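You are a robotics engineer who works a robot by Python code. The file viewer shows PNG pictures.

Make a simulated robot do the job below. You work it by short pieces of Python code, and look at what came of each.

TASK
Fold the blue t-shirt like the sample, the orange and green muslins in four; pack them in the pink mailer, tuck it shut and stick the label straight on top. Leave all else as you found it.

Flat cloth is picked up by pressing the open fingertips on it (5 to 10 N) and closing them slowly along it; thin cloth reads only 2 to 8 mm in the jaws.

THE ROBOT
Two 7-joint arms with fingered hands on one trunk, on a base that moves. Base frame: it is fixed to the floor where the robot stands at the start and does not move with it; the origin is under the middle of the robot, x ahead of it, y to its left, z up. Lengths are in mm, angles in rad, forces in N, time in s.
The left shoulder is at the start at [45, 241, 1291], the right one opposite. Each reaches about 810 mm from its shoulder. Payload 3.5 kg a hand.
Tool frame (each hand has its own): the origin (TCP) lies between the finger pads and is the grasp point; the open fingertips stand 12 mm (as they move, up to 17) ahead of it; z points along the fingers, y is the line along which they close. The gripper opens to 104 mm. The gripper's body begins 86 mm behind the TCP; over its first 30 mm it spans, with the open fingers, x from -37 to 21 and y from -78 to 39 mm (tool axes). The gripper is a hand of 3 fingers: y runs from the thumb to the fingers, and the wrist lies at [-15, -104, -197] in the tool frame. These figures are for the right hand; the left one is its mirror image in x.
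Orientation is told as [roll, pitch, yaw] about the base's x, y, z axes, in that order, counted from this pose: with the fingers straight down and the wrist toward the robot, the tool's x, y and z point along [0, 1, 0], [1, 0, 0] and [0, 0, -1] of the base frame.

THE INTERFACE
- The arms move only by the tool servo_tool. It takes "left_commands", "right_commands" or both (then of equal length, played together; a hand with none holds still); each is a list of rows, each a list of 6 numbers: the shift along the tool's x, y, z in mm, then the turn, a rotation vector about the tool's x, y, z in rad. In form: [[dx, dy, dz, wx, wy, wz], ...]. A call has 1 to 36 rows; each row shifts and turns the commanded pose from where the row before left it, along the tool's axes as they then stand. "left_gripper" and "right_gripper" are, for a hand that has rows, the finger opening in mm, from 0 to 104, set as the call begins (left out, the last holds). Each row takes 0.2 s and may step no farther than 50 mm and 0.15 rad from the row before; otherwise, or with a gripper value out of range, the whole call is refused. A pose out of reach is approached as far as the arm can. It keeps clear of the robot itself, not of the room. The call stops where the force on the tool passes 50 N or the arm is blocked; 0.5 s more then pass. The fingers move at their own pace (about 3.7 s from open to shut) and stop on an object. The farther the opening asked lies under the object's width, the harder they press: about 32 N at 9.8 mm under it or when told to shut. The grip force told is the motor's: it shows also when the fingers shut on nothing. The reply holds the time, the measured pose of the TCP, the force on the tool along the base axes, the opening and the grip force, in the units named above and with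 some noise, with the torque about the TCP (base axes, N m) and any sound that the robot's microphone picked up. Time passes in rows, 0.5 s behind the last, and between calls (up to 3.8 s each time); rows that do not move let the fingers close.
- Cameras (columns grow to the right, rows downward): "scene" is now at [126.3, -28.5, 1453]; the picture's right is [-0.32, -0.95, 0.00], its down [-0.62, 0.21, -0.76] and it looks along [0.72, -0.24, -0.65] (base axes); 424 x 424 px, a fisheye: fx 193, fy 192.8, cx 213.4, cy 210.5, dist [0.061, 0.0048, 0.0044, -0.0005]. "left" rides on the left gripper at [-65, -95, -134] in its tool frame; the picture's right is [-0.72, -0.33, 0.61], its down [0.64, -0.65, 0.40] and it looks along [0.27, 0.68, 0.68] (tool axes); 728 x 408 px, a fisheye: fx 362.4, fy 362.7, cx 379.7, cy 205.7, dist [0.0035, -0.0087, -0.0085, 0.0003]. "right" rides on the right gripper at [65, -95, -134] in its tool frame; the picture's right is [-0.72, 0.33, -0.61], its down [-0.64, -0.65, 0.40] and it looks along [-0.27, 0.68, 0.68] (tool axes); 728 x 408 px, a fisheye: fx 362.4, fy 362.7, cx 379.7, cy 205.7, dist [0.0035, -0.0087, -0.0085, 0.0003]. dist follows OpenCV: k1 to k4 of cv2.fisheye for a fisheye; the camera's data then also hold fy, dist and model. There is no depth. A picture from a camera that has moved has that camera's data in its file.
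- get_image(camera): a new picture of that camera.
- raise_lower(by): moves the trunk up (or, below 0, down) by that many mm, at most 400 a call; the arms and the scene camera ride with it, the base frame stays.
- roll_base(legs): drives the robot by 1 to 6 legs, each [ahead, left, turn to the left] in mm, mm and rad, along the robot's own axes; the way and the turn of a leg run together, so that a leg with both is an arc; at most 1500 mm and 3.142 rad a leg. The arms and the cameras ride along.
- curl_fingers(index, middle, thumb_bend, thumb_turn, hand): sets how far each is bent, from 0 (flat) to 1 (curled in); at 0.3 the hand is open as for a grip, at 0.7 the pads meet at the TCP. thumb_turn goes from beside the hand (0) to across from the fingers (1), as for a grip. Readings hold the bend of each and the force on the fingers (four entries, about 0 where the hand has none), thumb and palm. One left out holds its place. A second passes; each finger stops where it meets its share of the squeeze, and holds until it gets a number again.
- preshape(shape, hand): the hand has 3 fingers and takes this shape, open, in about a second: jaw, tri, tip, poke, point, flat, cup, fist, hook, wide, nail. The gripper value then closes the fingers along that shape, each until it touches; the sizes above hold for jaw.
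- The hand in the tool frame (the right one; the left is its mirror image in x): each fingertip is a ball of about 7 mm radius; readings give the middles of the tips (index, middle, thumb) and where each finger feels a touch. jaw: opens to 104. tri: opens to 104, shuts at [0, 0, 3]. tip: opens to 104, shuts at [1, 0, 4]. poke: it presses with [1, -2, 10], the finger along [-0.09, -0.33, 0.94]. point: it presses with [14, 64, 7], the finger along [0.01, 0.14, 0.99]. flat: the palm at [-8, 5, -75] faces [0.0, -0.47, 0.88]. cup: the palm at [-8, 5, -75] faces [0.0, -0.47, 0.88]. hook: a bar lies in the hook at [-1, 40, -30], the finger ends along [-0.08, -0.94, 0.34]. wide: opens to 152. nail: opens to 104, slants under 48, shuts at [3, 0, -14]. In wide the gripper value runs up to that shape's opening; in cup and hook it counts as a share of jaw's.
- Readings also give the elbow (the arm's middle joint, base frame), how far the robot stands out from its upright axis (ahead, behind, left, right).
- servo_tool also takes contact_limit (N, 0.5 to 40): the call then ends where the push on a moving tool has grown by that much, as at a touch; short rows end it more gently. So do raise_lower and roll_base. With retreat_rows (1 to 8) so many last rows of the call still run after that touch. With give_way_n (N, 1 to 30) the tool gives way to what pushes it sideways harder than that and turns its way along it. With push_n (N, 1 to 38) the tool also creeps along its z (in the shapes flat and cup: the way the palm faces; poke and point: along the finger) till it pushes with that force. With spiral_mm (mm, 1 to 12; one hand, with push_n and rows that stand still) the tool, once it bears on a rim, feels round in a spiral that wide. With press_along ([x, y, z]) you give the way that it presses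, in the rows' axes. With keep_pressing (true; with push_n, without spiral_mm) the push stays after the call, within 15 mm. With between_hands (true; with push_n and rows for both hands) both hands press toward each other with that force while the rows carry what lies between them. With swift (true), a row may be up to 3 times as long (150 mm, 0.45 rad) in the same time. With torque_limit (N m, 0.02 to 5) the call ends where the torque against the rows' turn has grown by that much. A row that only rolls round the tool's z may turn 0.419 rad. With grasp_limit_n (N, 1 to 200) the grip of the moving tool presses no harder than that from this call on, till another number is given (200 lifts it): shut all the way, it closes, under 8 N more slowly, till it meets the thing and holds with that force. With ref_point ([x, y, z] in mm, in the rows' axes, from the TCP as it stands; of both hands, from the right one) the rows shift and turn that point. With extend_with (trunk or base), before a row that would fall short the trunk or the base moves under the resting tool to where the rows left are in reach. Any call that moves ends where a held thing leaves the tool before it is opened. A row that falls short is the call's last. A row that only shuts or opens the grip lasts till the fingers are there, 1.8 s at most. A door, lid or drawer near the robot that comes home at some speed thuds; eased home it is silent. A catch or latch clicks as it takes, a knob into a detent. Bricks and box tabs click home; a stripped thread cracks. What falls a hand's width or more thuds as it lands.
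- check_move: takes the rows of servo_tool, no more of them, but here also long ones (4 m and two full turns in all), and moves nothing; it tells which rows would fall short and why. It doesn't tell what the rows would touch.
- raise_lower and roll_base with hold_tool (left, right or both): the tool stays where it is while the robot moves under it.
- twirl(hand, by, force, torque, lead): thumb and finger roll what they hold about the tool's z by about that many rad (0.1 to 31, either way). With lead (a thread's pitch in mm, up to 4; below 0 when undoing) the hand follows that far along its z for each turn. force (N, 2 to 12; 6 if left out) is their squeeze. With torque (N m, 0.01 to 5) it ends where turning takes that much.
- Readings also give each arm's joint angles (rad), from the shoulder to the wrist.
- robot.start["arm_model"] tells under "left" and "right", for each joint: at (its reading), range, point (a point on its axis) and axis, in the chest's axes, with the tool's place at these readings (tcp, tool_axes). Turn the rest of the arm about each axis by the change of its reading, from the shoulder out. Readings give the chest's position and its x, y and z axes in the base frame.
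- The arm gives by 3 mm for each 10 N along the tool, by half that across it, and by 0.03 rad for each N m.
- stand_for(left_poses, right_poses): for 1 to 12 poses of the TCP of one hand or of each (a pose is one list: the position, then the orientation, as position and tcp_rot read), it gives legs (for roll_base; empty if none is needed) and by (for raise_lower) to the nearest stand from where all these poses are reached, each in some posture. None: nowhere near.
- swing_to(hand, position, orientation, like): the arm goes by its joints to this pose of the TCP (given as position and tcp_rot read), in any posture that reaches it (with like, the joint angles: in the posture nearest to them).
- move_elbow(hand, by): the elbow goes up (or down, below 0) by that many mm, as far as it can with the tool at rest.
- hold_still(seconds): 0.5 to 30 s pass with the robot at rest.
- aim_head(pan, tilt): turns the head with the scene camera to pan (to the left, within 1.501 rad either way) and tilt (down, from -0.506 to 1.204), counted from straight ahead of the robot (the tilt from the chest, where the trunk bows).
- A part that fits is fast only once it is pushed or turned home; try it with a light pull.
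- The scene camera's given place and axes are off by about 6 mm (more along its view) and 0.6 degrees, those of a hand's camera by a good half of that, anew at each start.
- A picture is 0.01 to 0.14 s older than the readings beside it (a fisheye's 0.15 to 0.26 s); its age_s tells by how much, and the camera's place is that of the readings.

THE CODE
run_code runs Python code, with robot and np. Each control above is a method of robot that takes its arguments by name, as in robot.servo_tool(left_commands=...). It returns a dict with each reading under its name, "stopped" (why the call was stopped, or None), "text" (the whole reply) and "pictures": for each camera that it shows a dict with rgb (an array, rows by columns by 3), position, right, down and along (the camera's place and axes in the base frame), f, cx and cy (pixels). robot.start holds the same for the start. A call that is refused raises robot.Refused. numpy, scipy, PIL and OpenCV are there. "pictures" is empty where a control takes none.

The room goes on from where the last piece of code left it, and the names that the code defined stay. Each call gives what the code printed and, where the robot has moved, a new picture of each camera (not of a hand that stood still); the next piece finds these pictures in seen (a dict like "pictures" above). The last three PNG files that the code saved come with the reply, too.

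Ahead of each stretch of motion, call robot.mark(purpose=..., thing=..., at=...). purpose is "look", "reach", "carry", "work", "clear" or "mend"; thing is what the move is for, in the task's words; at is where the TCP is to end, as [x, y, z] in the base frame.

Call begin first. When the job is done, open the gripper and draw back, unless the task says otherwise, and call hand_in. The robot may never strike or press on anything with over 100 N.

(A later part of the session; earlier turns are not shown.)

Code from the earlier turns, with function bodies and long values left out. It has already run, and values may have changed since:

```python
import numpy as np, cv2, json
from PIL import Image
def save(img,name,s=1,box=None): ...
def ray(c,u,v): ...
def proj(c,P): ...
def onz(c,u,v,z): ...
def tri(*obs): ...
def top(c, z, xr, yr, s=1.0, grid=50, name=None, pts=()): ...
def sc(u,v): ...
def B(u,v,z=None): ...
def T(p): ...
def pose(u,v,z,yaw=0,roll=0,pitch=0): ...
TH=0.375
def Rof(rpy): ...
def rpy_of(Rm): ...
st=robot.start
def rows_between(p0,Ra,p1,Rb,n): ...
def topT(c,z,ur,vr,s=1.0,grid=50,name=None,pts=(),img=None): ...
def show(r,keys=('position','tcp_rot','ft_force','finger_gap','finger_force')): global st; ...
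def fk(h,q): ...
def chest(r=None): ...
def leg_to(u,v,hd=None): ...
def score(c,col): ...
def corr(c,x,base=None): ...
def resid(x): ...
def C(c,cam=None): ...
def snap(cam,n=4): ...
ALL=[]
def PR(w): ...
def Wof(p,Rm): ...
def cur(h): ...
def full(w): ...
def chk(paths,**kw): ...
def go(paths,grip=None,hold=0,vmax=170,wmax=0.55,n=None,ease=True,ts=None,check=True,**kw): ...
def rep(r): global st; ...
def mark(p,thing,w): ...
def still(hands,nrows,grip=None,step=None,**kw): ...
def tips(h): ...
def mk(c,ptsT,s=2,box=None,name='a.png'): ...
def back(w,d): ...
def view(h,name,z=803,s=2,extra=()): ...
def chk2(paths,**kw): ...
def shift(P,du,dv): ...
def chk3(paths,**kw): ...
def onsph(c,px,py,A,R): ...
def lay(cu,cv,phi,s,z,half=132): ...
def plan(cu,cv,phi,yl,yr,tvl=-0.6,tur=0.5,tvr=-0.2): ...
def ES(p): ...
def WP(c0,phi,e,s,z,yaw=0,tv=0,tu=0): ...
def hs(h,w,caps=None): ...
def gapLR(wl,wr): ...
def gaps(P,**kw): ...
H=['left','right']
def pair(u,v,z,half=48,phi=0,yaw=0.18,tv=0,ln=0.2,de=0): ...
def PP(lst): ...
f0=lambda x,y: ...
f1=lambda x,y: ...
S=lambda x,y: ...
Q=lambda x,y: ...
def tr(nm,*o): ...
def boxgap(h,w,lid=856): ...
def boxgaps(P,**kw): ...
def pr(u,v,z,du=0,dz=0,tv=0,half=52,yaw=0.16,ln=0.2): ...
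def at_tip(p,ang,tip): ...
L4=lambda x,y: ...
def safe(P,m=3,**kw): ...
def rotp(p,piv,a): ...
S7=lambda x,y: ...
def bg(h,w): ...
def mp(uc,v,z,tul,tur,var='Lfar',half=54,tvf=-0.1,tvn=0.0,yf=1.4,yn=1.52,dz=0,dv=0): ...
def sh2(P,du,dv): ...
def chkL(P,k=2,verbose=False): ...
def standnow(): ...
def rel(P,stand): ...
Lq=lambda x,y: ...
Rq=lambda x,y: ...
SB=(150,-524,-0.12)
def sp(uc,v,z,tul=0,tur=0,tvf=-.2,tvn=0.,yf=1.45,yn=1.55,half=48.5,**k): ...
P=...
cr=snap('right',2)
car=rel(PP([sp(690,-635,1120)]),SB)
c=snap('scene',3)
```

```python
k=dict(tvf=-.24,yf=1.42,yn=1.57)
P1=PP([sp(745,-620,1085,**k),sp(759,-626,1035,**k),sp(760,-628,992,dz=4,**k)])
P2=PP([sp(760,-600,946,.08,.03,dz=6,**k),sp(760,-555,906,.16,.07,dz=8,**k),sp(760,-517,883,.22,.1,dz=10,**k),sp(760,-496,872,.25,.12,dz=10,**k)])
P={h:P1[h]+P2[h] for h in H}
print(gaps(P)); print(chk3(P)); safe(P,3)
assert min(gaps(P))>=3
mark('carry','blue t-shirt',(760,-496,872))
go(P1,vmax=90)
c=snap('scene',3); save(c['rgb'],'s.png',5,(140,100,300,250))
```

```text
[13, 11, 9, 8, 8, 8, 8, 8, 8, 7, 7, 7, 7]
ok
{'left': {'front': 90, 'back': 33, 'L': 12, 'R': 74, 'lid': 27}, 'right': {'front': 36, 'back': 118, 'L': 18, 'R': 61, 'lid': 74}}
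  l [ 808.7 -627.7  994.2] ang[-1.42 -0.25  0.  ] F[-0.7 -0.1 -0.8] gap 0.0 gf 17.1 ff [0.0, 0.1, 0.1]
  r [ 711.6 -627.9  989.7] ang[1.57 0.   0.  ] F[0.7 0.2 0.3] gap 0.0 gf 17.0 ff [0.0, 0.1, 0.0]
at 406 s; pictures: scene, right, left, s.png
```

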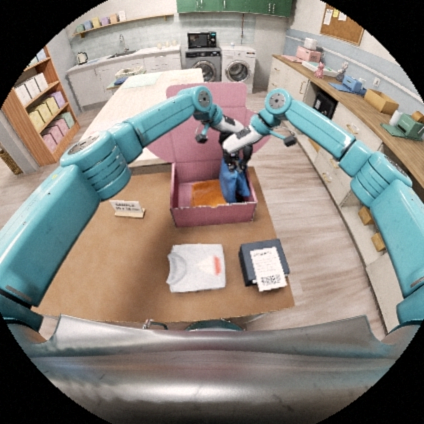

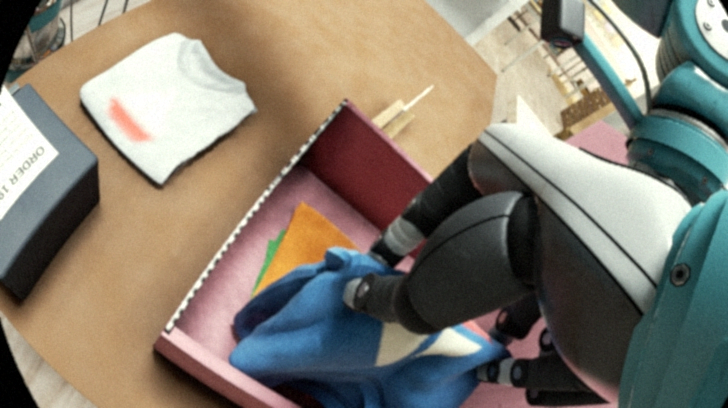

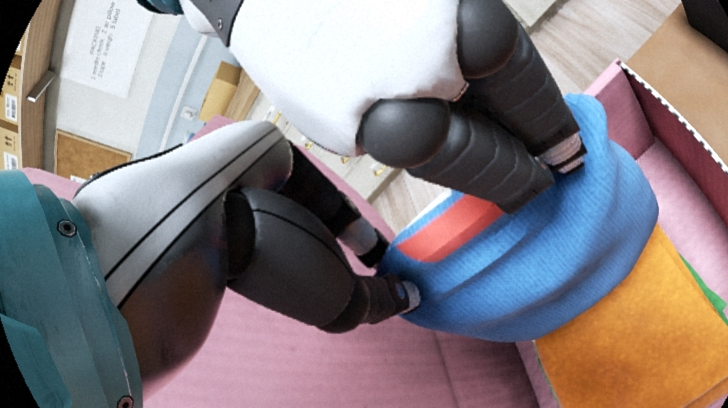

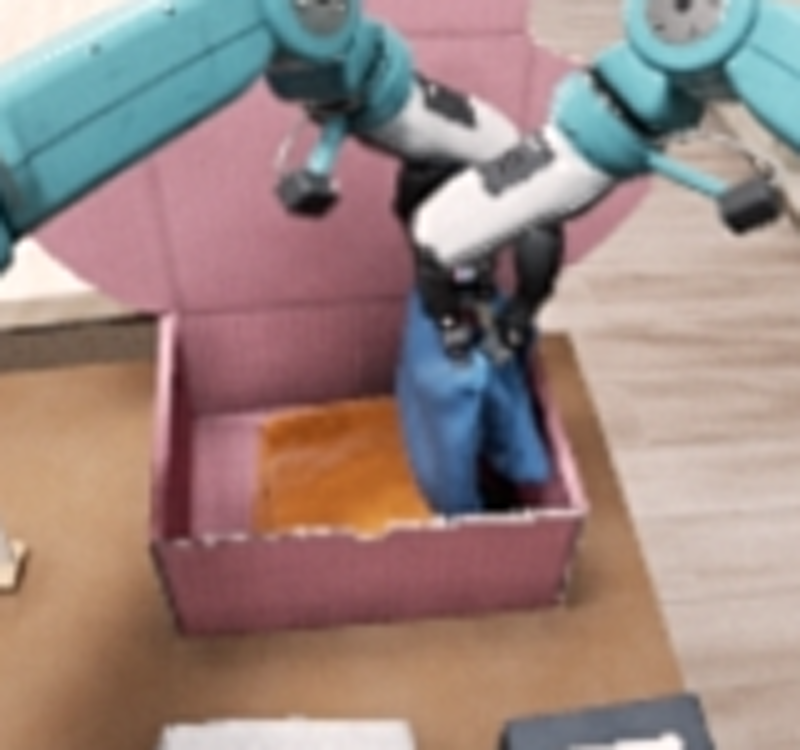

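```python
go(P2,vmax=80)
print(st['left_fingertips'],st['right_fingertips'])
c=snap('scene',3); save(c['rgb'],'s.png',5,(140,100,300,250))
cl=snap('left',2); cr=snap('right',2); save(cl['rgb'],'l.png',1.8); save(cr['rgb'],'r.png',1.8)
```

```text
l [ 807.6 -496.1  876. ] ang[-1.42 -0.24  0.25] F[-1.3 -0.  -1.1] gap 0.0 gf 16.6 ff [0.0, 0.0, 0.0]
  r [ 711.6 -496.2  866.8] ang[ 1.57 -0.    0.11] F[0.7 0.2 0.3] gap 0.0 gf 17.1 ff [0.0, 0.0, 0.0]
[[-2.2, 4.7, 4.0], [7.1, -2.0, -59.1], [0.1, -12.7, 3.5]] [[1.1, 7.1, 4.8], [-8.5, -1.7, -59.0], [0.6, -10.4, 2.9]]
at 409 s; pictures: scene, right, left, s.png, l.png, r.png
```

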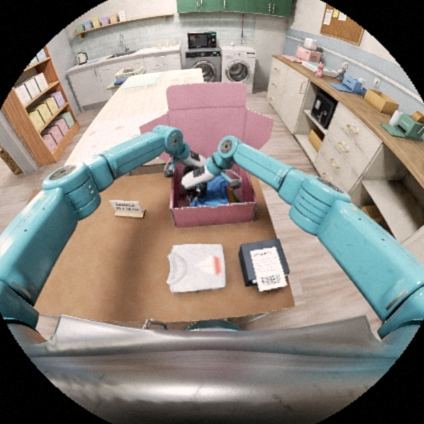

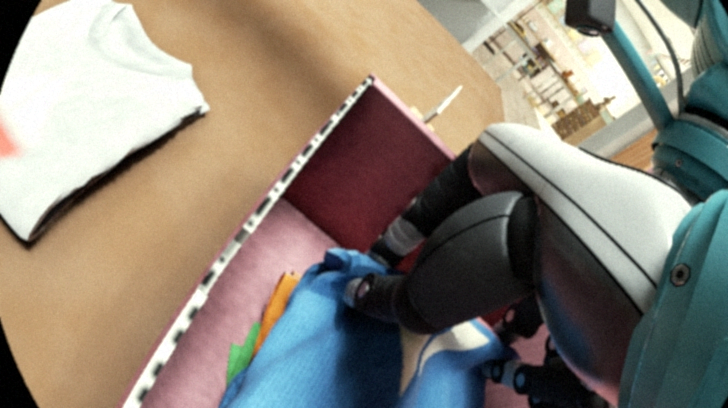

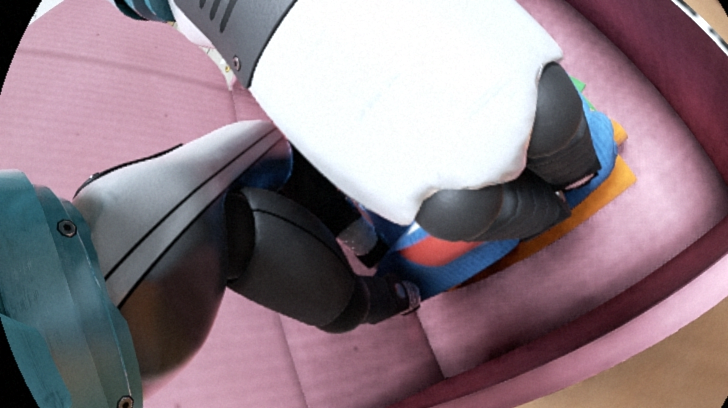

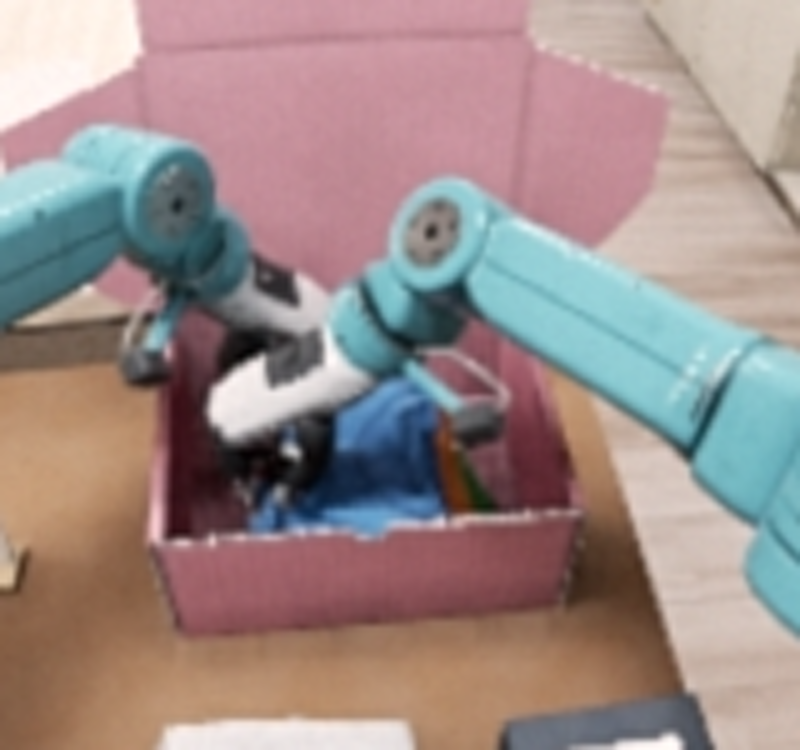

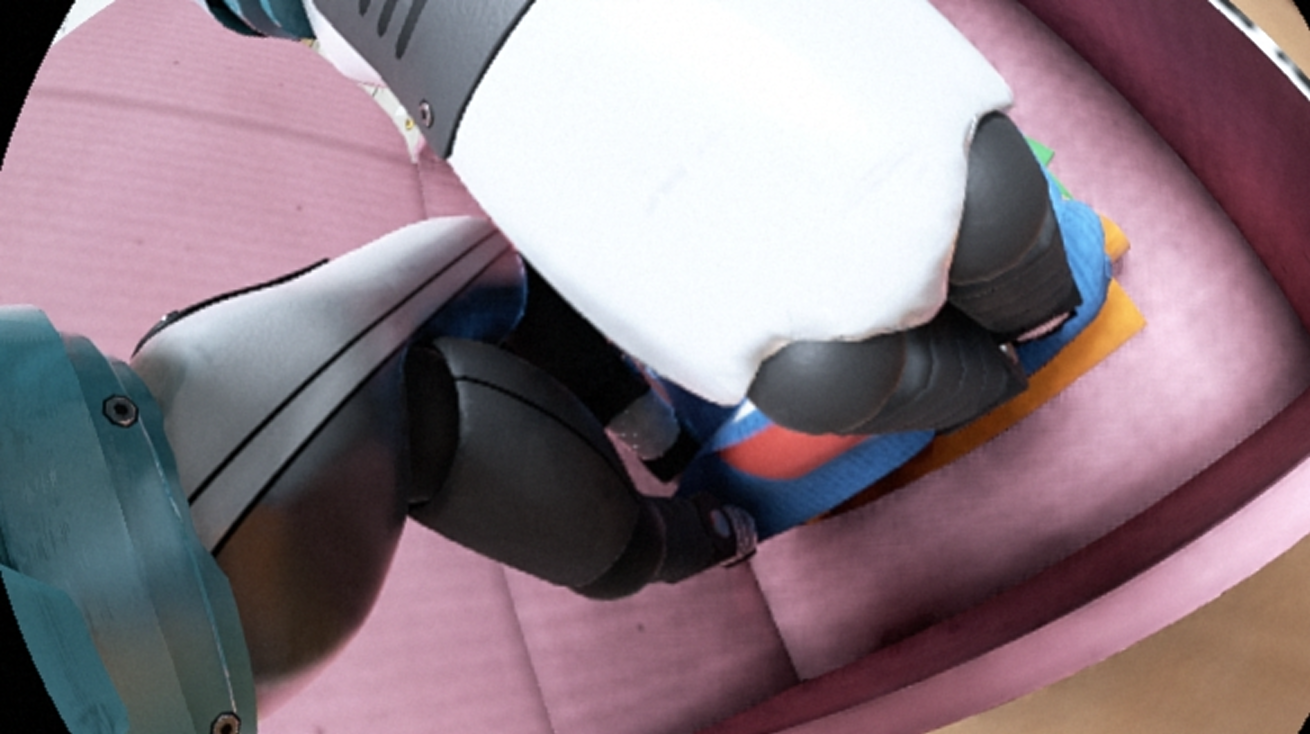

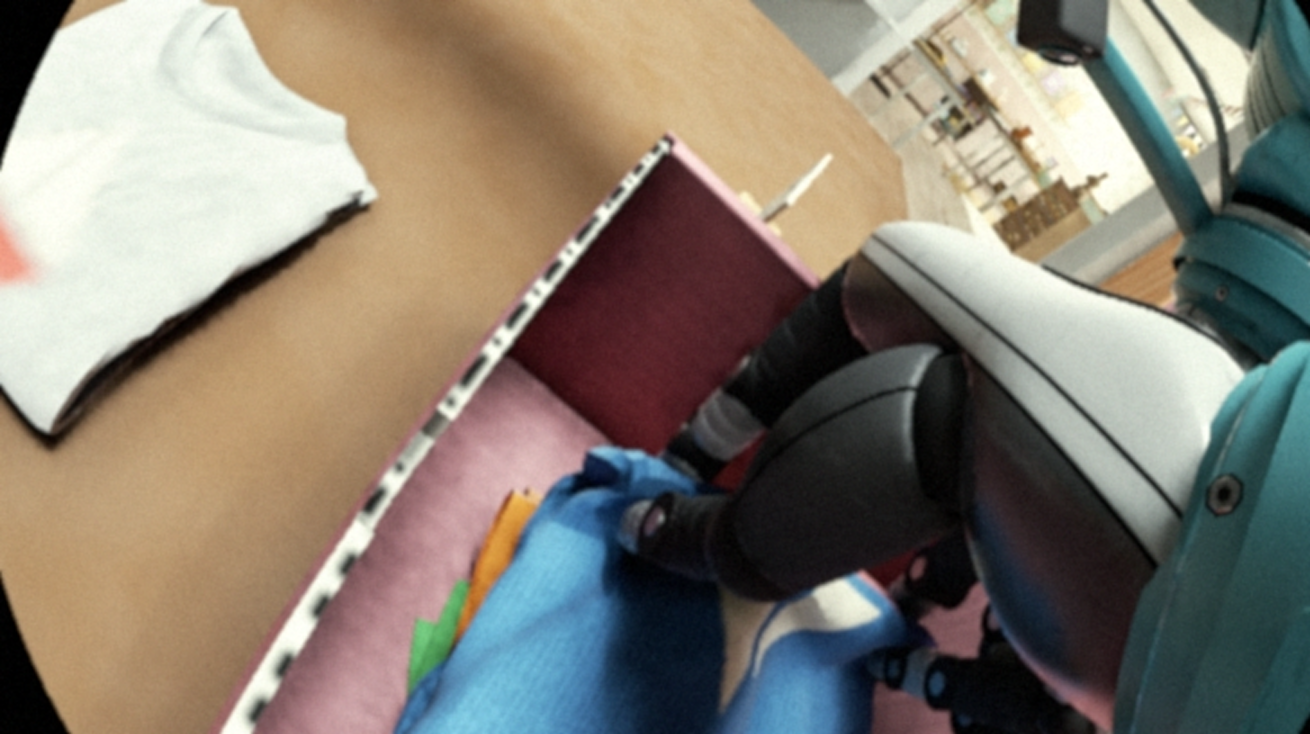

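```python
c=snap('scene',6)
topT(c,835,(620,900),(-720,-400),3,name='c.png'); save(c['rgb'],'s.png',10,(175,155,265,215))
```

```text
at 409 s; pictures: c.png, s.png
```

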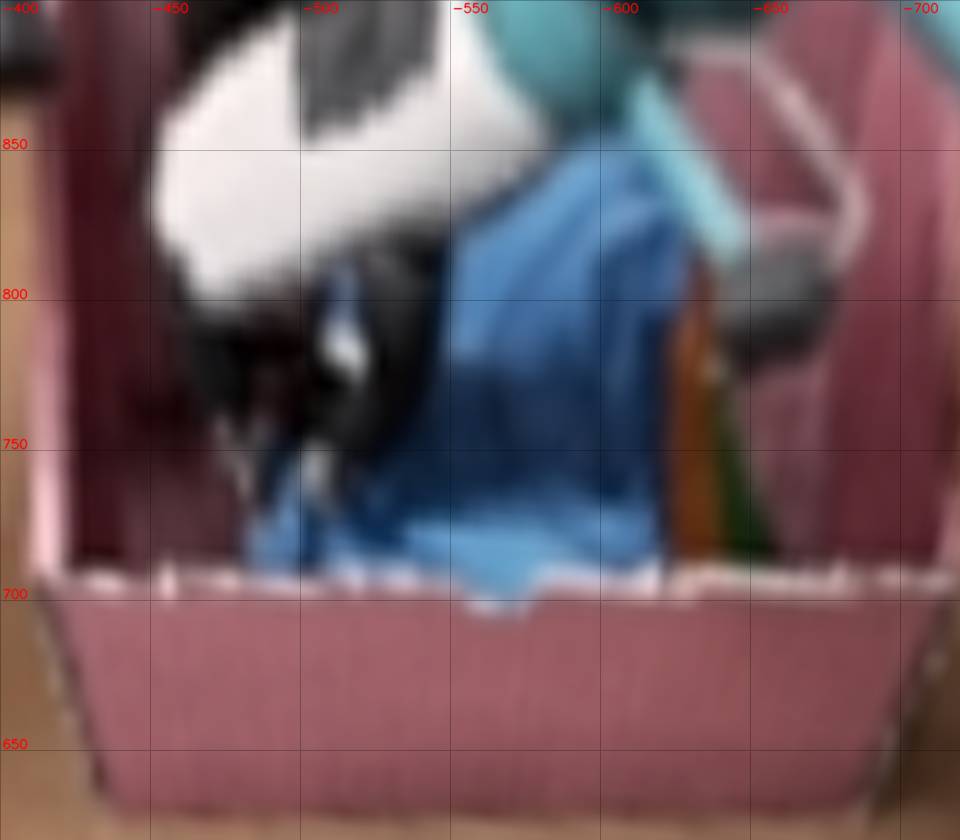

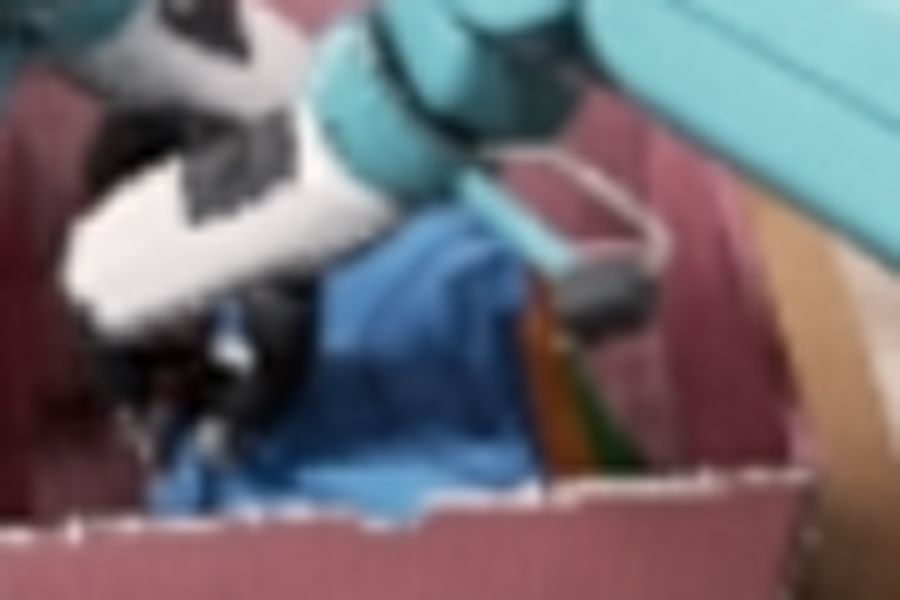

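```python
for i in range(len(ALL)-9,len(ALL)): print(i,ALL[i]['cam'],T(ALL[i]['position']).round(0))
cp=C(ALL[-5]); topT(cp,830,(620,900),(-720,-400),3,name='c.png')
cr=snap('right',4); g=(255*(cr['rgb']/255.)**0.6).astype(np.uint8); save(g,'r.png',3,(180,200,560,408))
g=(255*(c['rgb']/255.)**0.55).astype(np.uint8); topT(c,830,(680,880),(-690,-470),4,name='d.png',img=g);
```

```text
240 right [499. 282. 988.]
241 scene [ 248.  217. 1360.]
242 right [ 554.   58. 1223.]
243 scene [ 298. -526. 1360.]
244 scene [ 298. -526. 1360.]
245 scene [ 298. -526. 1360.]
246 left [ 697. -448. 1005.]
247 right [ 648. -606.  989.]
248 scene [ 298. -526. 1360.]
at 409 s; pictures: c.png, r.png, d.png
```

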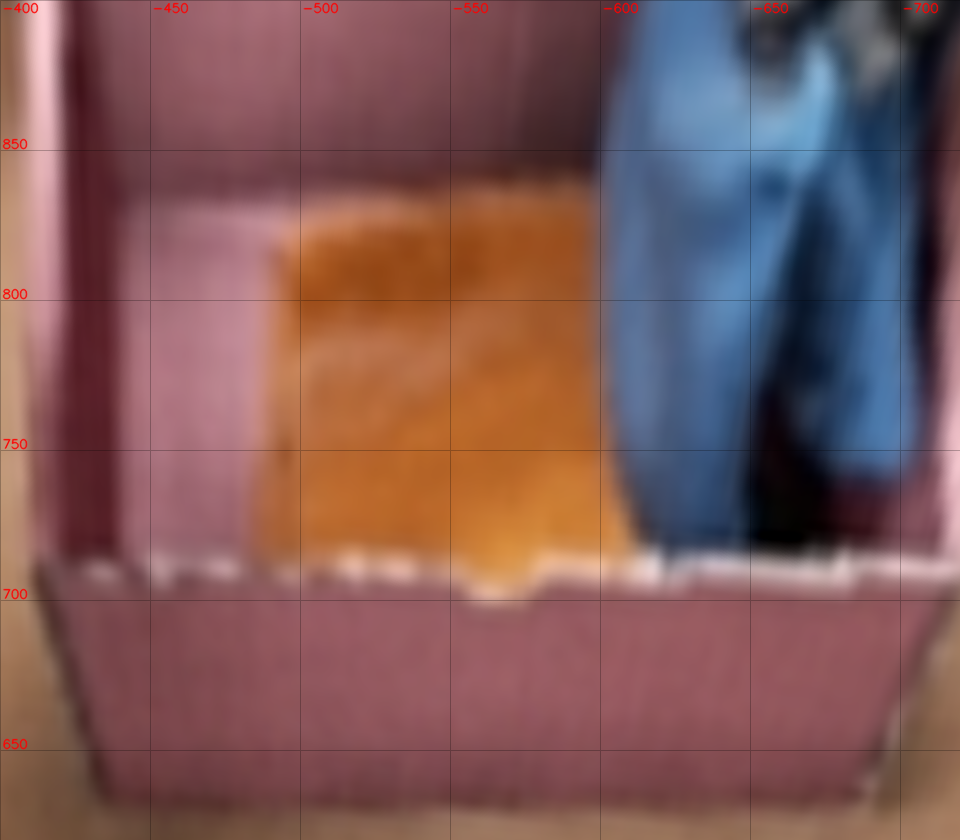

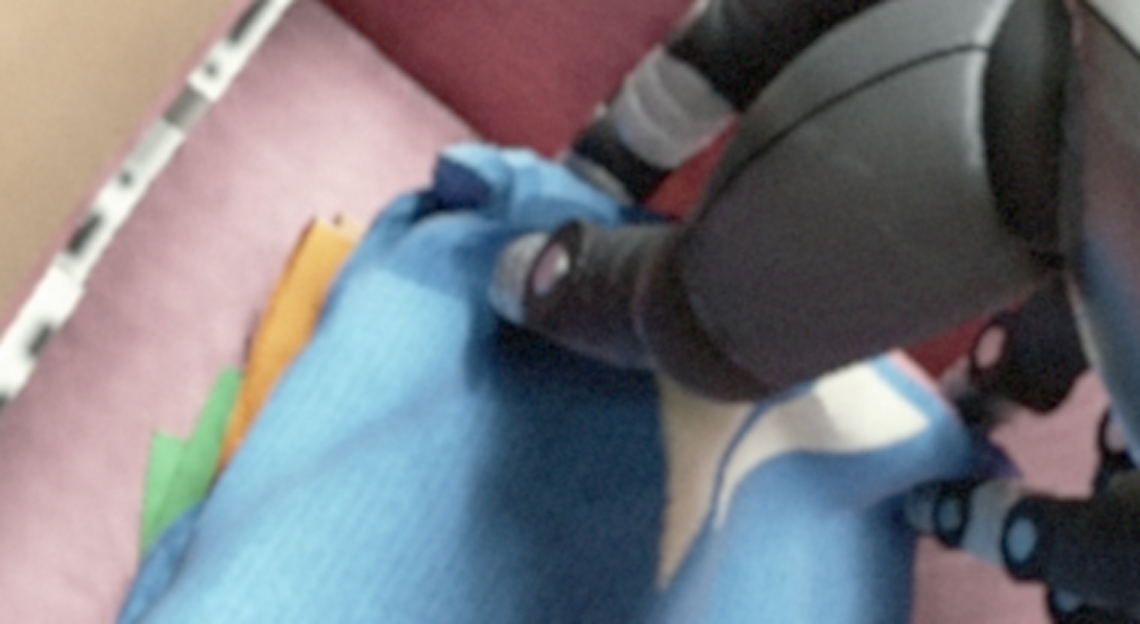

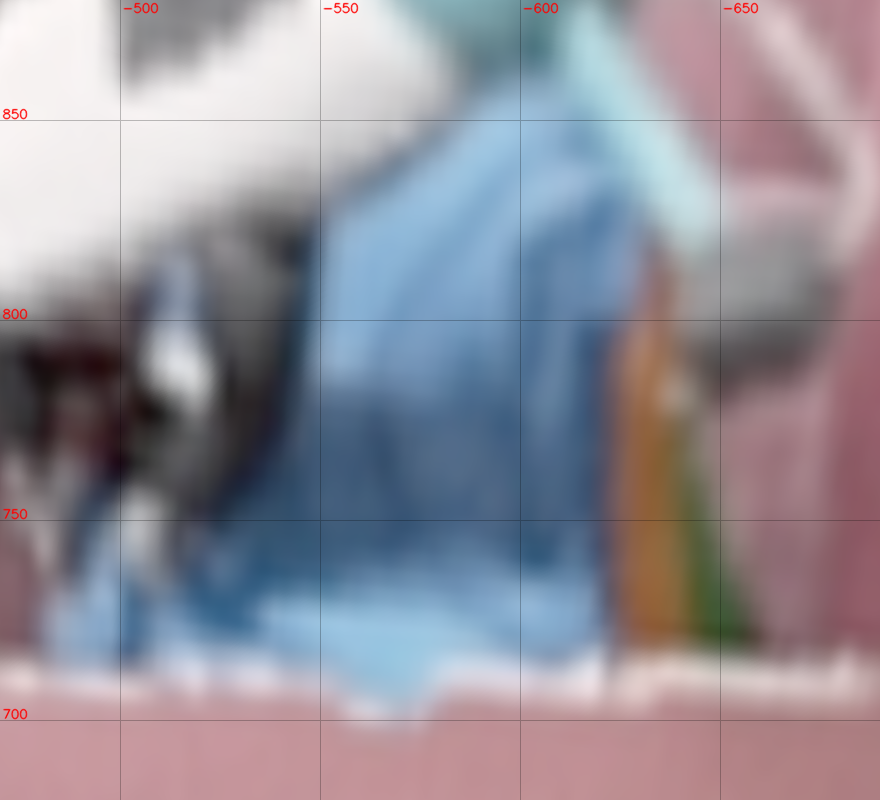

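```python
k=dict(tvf=-.25,yf=1.42,yn=1.57)
P1=PP([sp(760,-535,905,.17,.08,dz=8,**k),sp(760,-585,955,.08,.03,dz=6,**k),sp(759,-625,1010,dz=6,**k),sp(759,-654,1014,dz=6,**k),sp(759,-657,992,dz=6,**k)])
P2=PP([sp(760,-626,946,.06,.02,dz=6,**k),sp(760,-574,904,.15,.06,dz=8,**k),sp(760,-525,880,.22,.1,dz=10,**k),sp(760,-496,868,.27,.13,dz=10,**k)])
P={h:P1[h]+P2[h] for h in H}
print(gaps(P)); print(chkL(P)); safe(P,3)
assert min(gaps(P))>=3 and chkL(P)=='ok'
mark('mend','blue t-shirt',(760,-496,868))
go(P1,vmax=95)
c=snap('scene',4); topT(c,830,(620,900),(-720,-400),3,name='c.png');
```

```text
[6, 6, 6, 6, 7, 7, 7, 7, 7, 7, 7, 7, 6, 6, 6, 6, 6]
ok
{'left': {'front': 85, 'back': 31, 'L': 12, 'R': 53, 'lid': 28}, 'right': {'front': 36, 'back': 117, 'L': 18, 'R': 45, 'lid': 74}}
  l [ 806.7 -656.9  995.7] ang[-1.42 -0.25 -0.  ] F[-1.   0.7  0. ] gap 0.0 gf 16.8 ff [0.1, 0.0, 0.1]
  r [ 711.1 -657.3  989.1] ang[1.58 0.   0.  ] F[ 0.2  0.3 -0.1] gap 0.0 gf 16.9 ff [0.0, 0.0, 0.0]
at 414 s; pictures: scene, right, left, c.png
```

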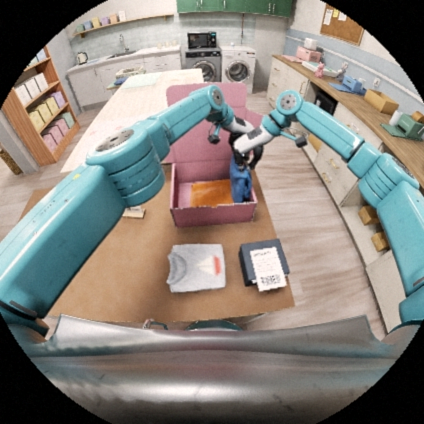

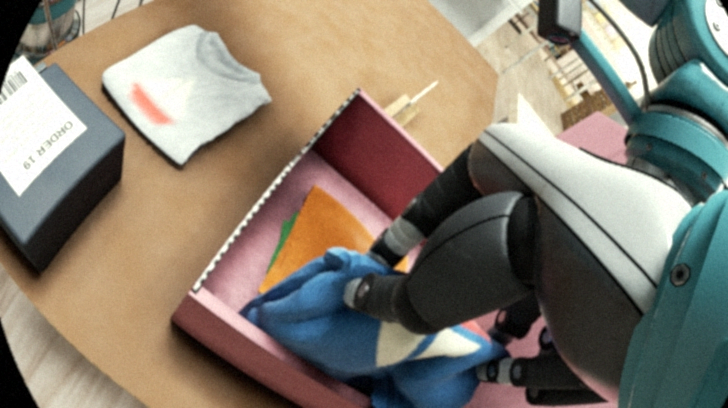

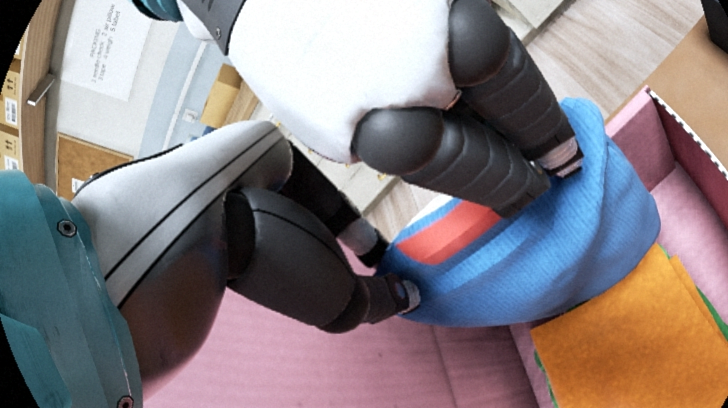

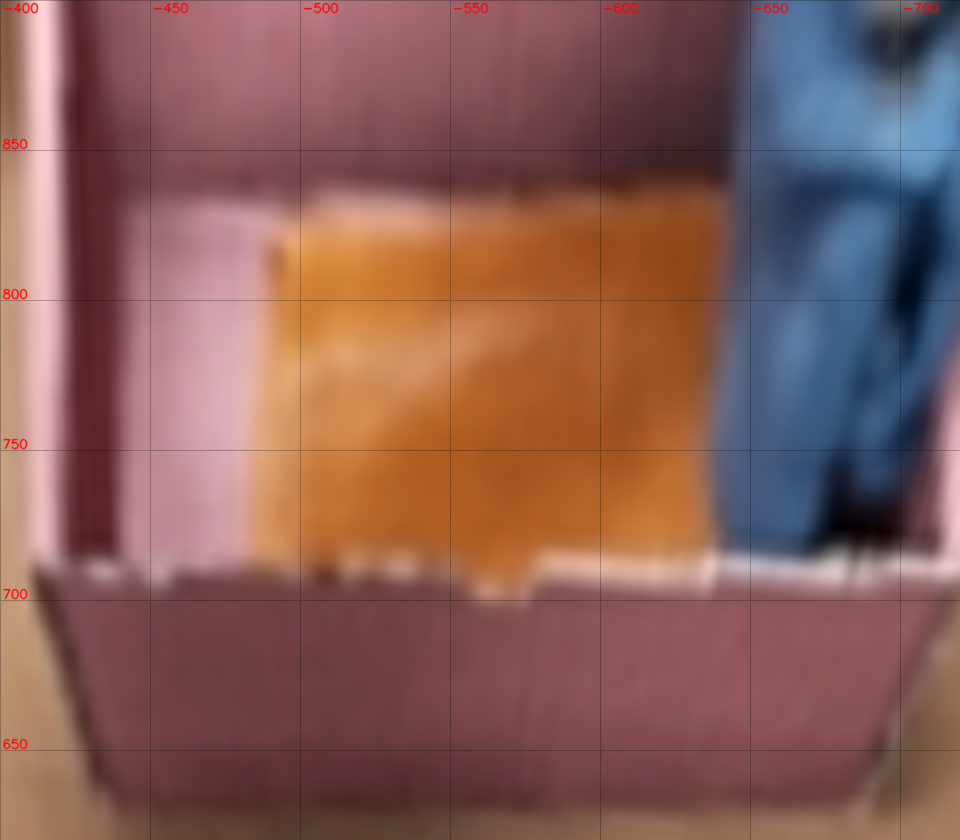

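```python
mark('carry','blue t-shirt',(760,-496,868))
go(P2,vmax=85)
print(st['left_fingertips'],st['right_fingertips'])
c=snap('scene',5); g=(255*(c['rgb']/255.)**0.7).astype(np.uint8); topT(c,830,(620,900),(-720,-400),3,name='c.png',img=g);
```

```text
left hand would fall short: row 1 (row 1: the arm is stretched; short by 5.0 mm and 0.0 rad; another posture of the arm reaches the last pose; with extend_with the robot looks for a place from which the rows are in reach)
left fingertips at the last pose, as now bent (base frame): [[938.0, -169.0, 868.0], [934.0, -180.0, 930.0], [929.0, -154.0, 872.0]]
right fingertips at the last pose, as now bent (base frame): [[841.0, -195.0, 858.0], [856.0, -206.0, 920.0], [848.0, -209.0, 858.0]]
Traceback (most recent call last):
  File "code164", line 2, in <module>
    go(P2,vmax=85)
    ~~^^^^^^^^^^^^
  File "code12", line 48, in go
    if 'fall short' in t: print(t); raise RuntimeError('not in reach')
                                    ^^^^^^^^^^^^^^^^^^^^^^^^^^^^^^^^^^
RuntimeError: not in reach
at 414 s; pictures: scene
```

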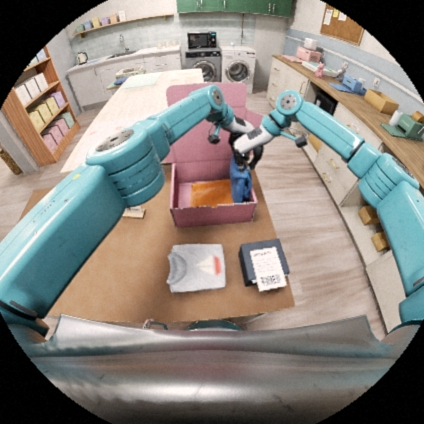

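```python
k2=dict(tvf=-.27,yf=1.42,yn=1.57)
P2=PP([sp(757,-640,968,.02,.01,dz=6,**k2),sp(759,-622,942,.06,.02,dz=6,**k2),sp(760,-574,904,.15,.06,dz=8,**k),sp(760,-525,880,.22,.1,dz=10,**k),sp(760,-496,868,.27,.13,dz=10,**k)])
print(gaps(P2),chk3(P2,vmax=85)); safe(P2,3)
if chk3(P2,vmax=85)=='ok':
    go(P2,vmax=85)
    print(st['left_fingertips'],st['right_fingertips'])
    c=snap('scene',5); g=(255*(c['rgb']/255.)**0.7).astype(np.uint8); topT(c,830,(620,900),(-720,-400),3,name='c.png',img=g);
```

```text
[6, 6, 5, 5, 5, 6, 6, 6, 6, 6] ok
{'left': {'front': 85, 'back': 31, 'L': 12, 'R': 54, 'lid': 28}, 'right': {'front': 36, 'back': 117, 'L': 18, 'R': 44, 'lid': 74}}
  l [ 808.7 -497.1  872.9] ang[-1.42 -0.25  0.27] F[-1.  -0.7 -1. ] gap 0.0 gf 16.9 ff [0.1, 0.0, 0.0]
  r [ 712.1 -496.8  861.9] ang[ 1.57 -0.    0.13] F[ 0.8 -0.1  0.2] gap 0.0 gf 16.8 ff [0.0, 0.0, 0.0]
[[-1.8, 3.8, 4.3], [7.1, -2.0, -59.1], [0.1, -12.7, 3.5]] [[0.1, 7.3, 5.1], [-8.5, -1.7, -59.0], [0.6, -10.4, 2.9]]
at 417 s; pictures: scene, right, left, c.png
```

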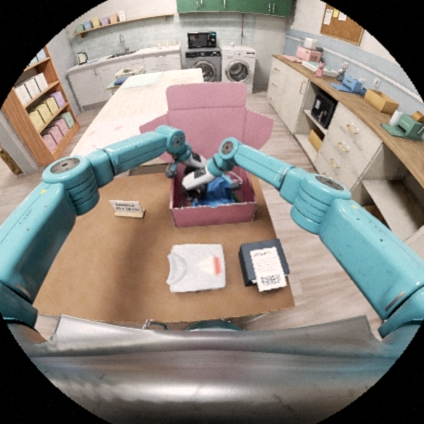

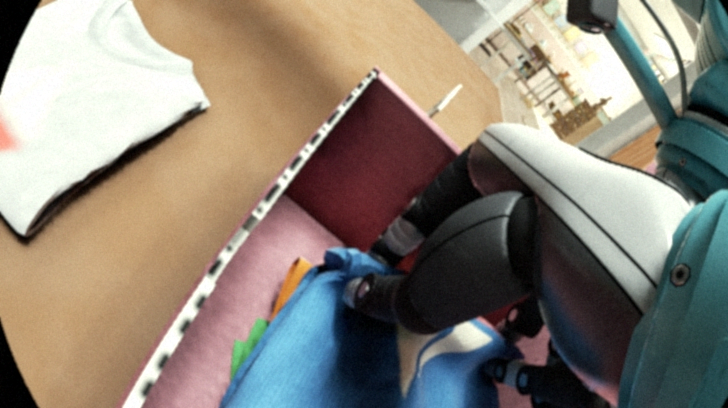

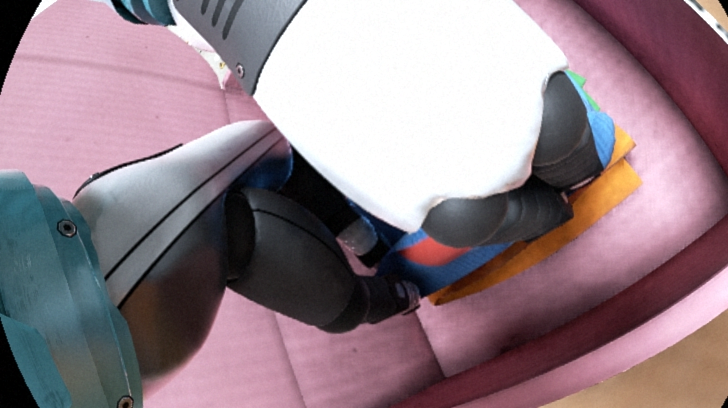

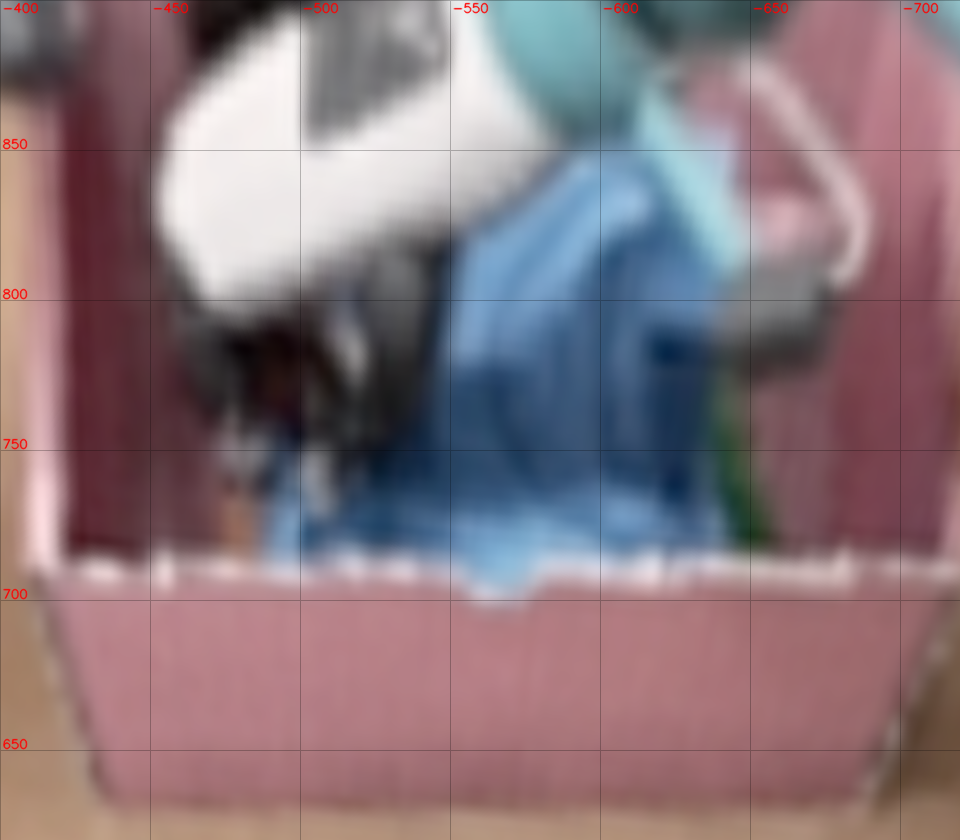

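```python
P=PP([sp(760,-493,856,.33,.2,dz=10,**k)])
print(gaps(P),chk3(P)); safe(P,8)
P3=PP([sp(760,-490,885,.33,.2,dz=8,half=50,**k),sp(755,-492,960,.2,.12,dz=0,half=54,**k)])
assert chkL({h:P[h]+P3[h] for h in H})=='ok'
go(P,n=3)
mark('clear','blue t-shirt',(755,-492,960))
still(H,3,grip={'left':28,'right':28})
print(gaps(P3)); safe(P3,8)
go(P3,vmax=110)
c=snap('scene',5); g=(255*(c['rgb']/255.)**0.7).astype(np.uint8); topT(c,840,(620,900),(-720,-400),3,name='c.png',img=g);
```

```text
[6, 6, 6, 6] ok
{'left': {'front': 76, 'back': 28, 'L': 11, 'R': 128, 'lid': 27}, 'right': {'front': 36, 'back': 111, 'L': 18, 'R': 67, 'lid': 74}}
  l [ 808.8 -492.5  860.7] ang[-1.42 -0.25  0.33] F[-1.6 -0.2 -0.8] gap 0.0 gf 17.2 ff [0.1, 0.0, 0.1]
  r [ 711.2 -492.2  850.7] ang[1.57 0.01 0.2 ] F[0.9 0.1 0.5] gap 0.0 gf 17.2 ff [0.0, 0.0, 0.0]
  l [ 809.  -492.5  860.8] ang[-1.42 -0.25  0.33] F[-0.9 -0.2 -0.7] gap 30.8 gf 0.0 ff [0.0, 0.0, 0.0]
  r [ 711.4 -492.3  850.7] ang[1.57 0.01 0.2 ] F[0.7 0.4 0.3] gap 31.2 gf 0.0 ff [0.1, 0.0, 0.0]
[6, 7, 9, 10, 12, 14, 15]
{'left': {'front': 76, 'back': 28, 'L': 10, 'R': 128, 'lid': 25}, 'right': {'front': 35, 'back': 111, 'L': 16, 'R': 68, 'lid': 73}}
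  l [ 809.2 -491.6  960.6] ang[-1.42 -0.24  0.2 ] F[-0.7  0.1 -1.3] gap 30.8 gf 0.0 ff [0.1, 0.0, 0.1]
  r [ 700.5 -492.   960.2] ang[ 1.56 -0.01  0.12] F[ 0.4  0.1 -0.4] gap 31.2 gf 0.1 ff [0.0, 0.0, 0.0]
at 422 s; pictures: scene, right, left, c.png
```

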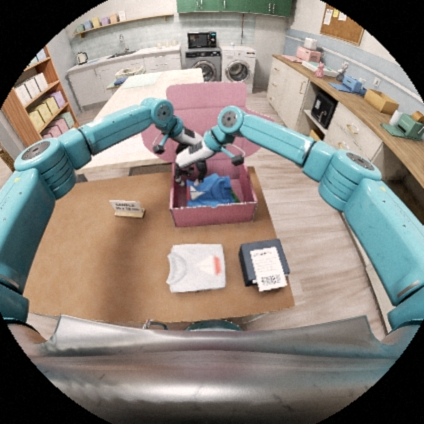

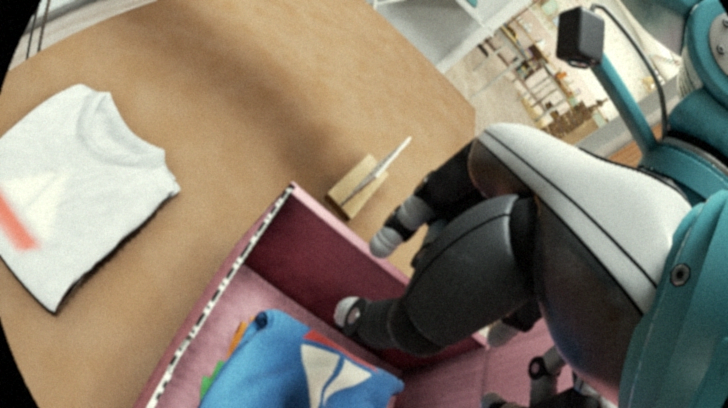

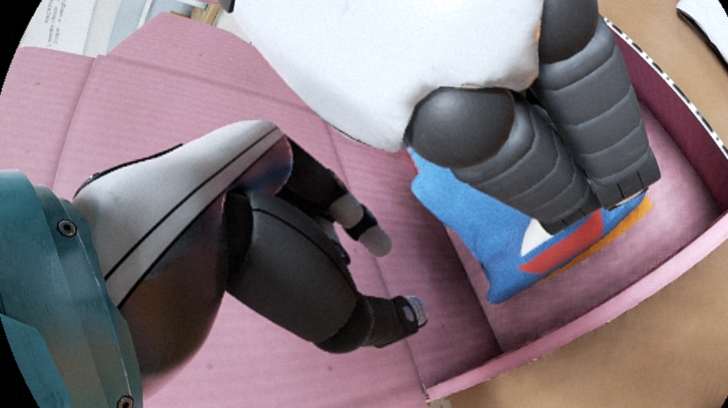

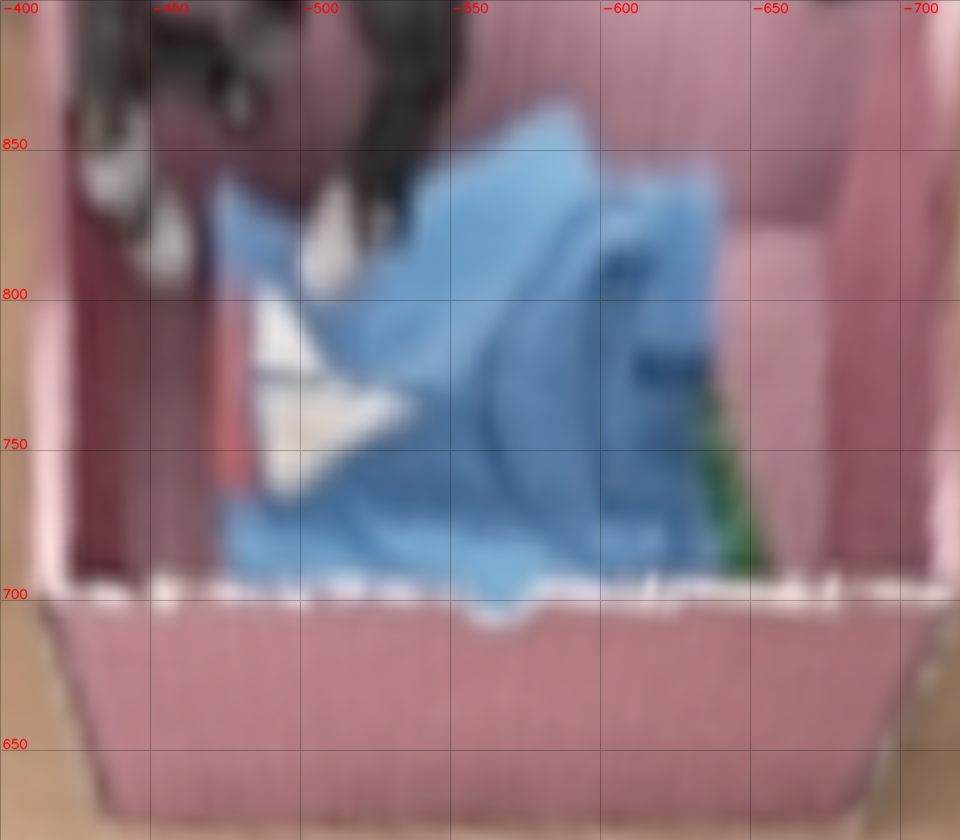

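```python
save(C(ALL[235])['rgb'],'a.png',7,(150,75,300,230))
save(C(ALL[103])['rgb'],'b.png',7,(270,80,410,230))
ims=[]
for i in (201,204,193,194,221,223):
    im=ALL[i]['rgb'].copy(); cv2.putText(im,str(i),(10,30),0,1,(255,0,0),2); ims.append(im)
Image.fromarray(np.vstack([np.hstack(ims[0:2]),np.hstack(ims[2:4]),np.hstack(ims[4:6])])).save('c.png')
```

```text
at 422 s; pictures: a.png, b.png, c.png
```

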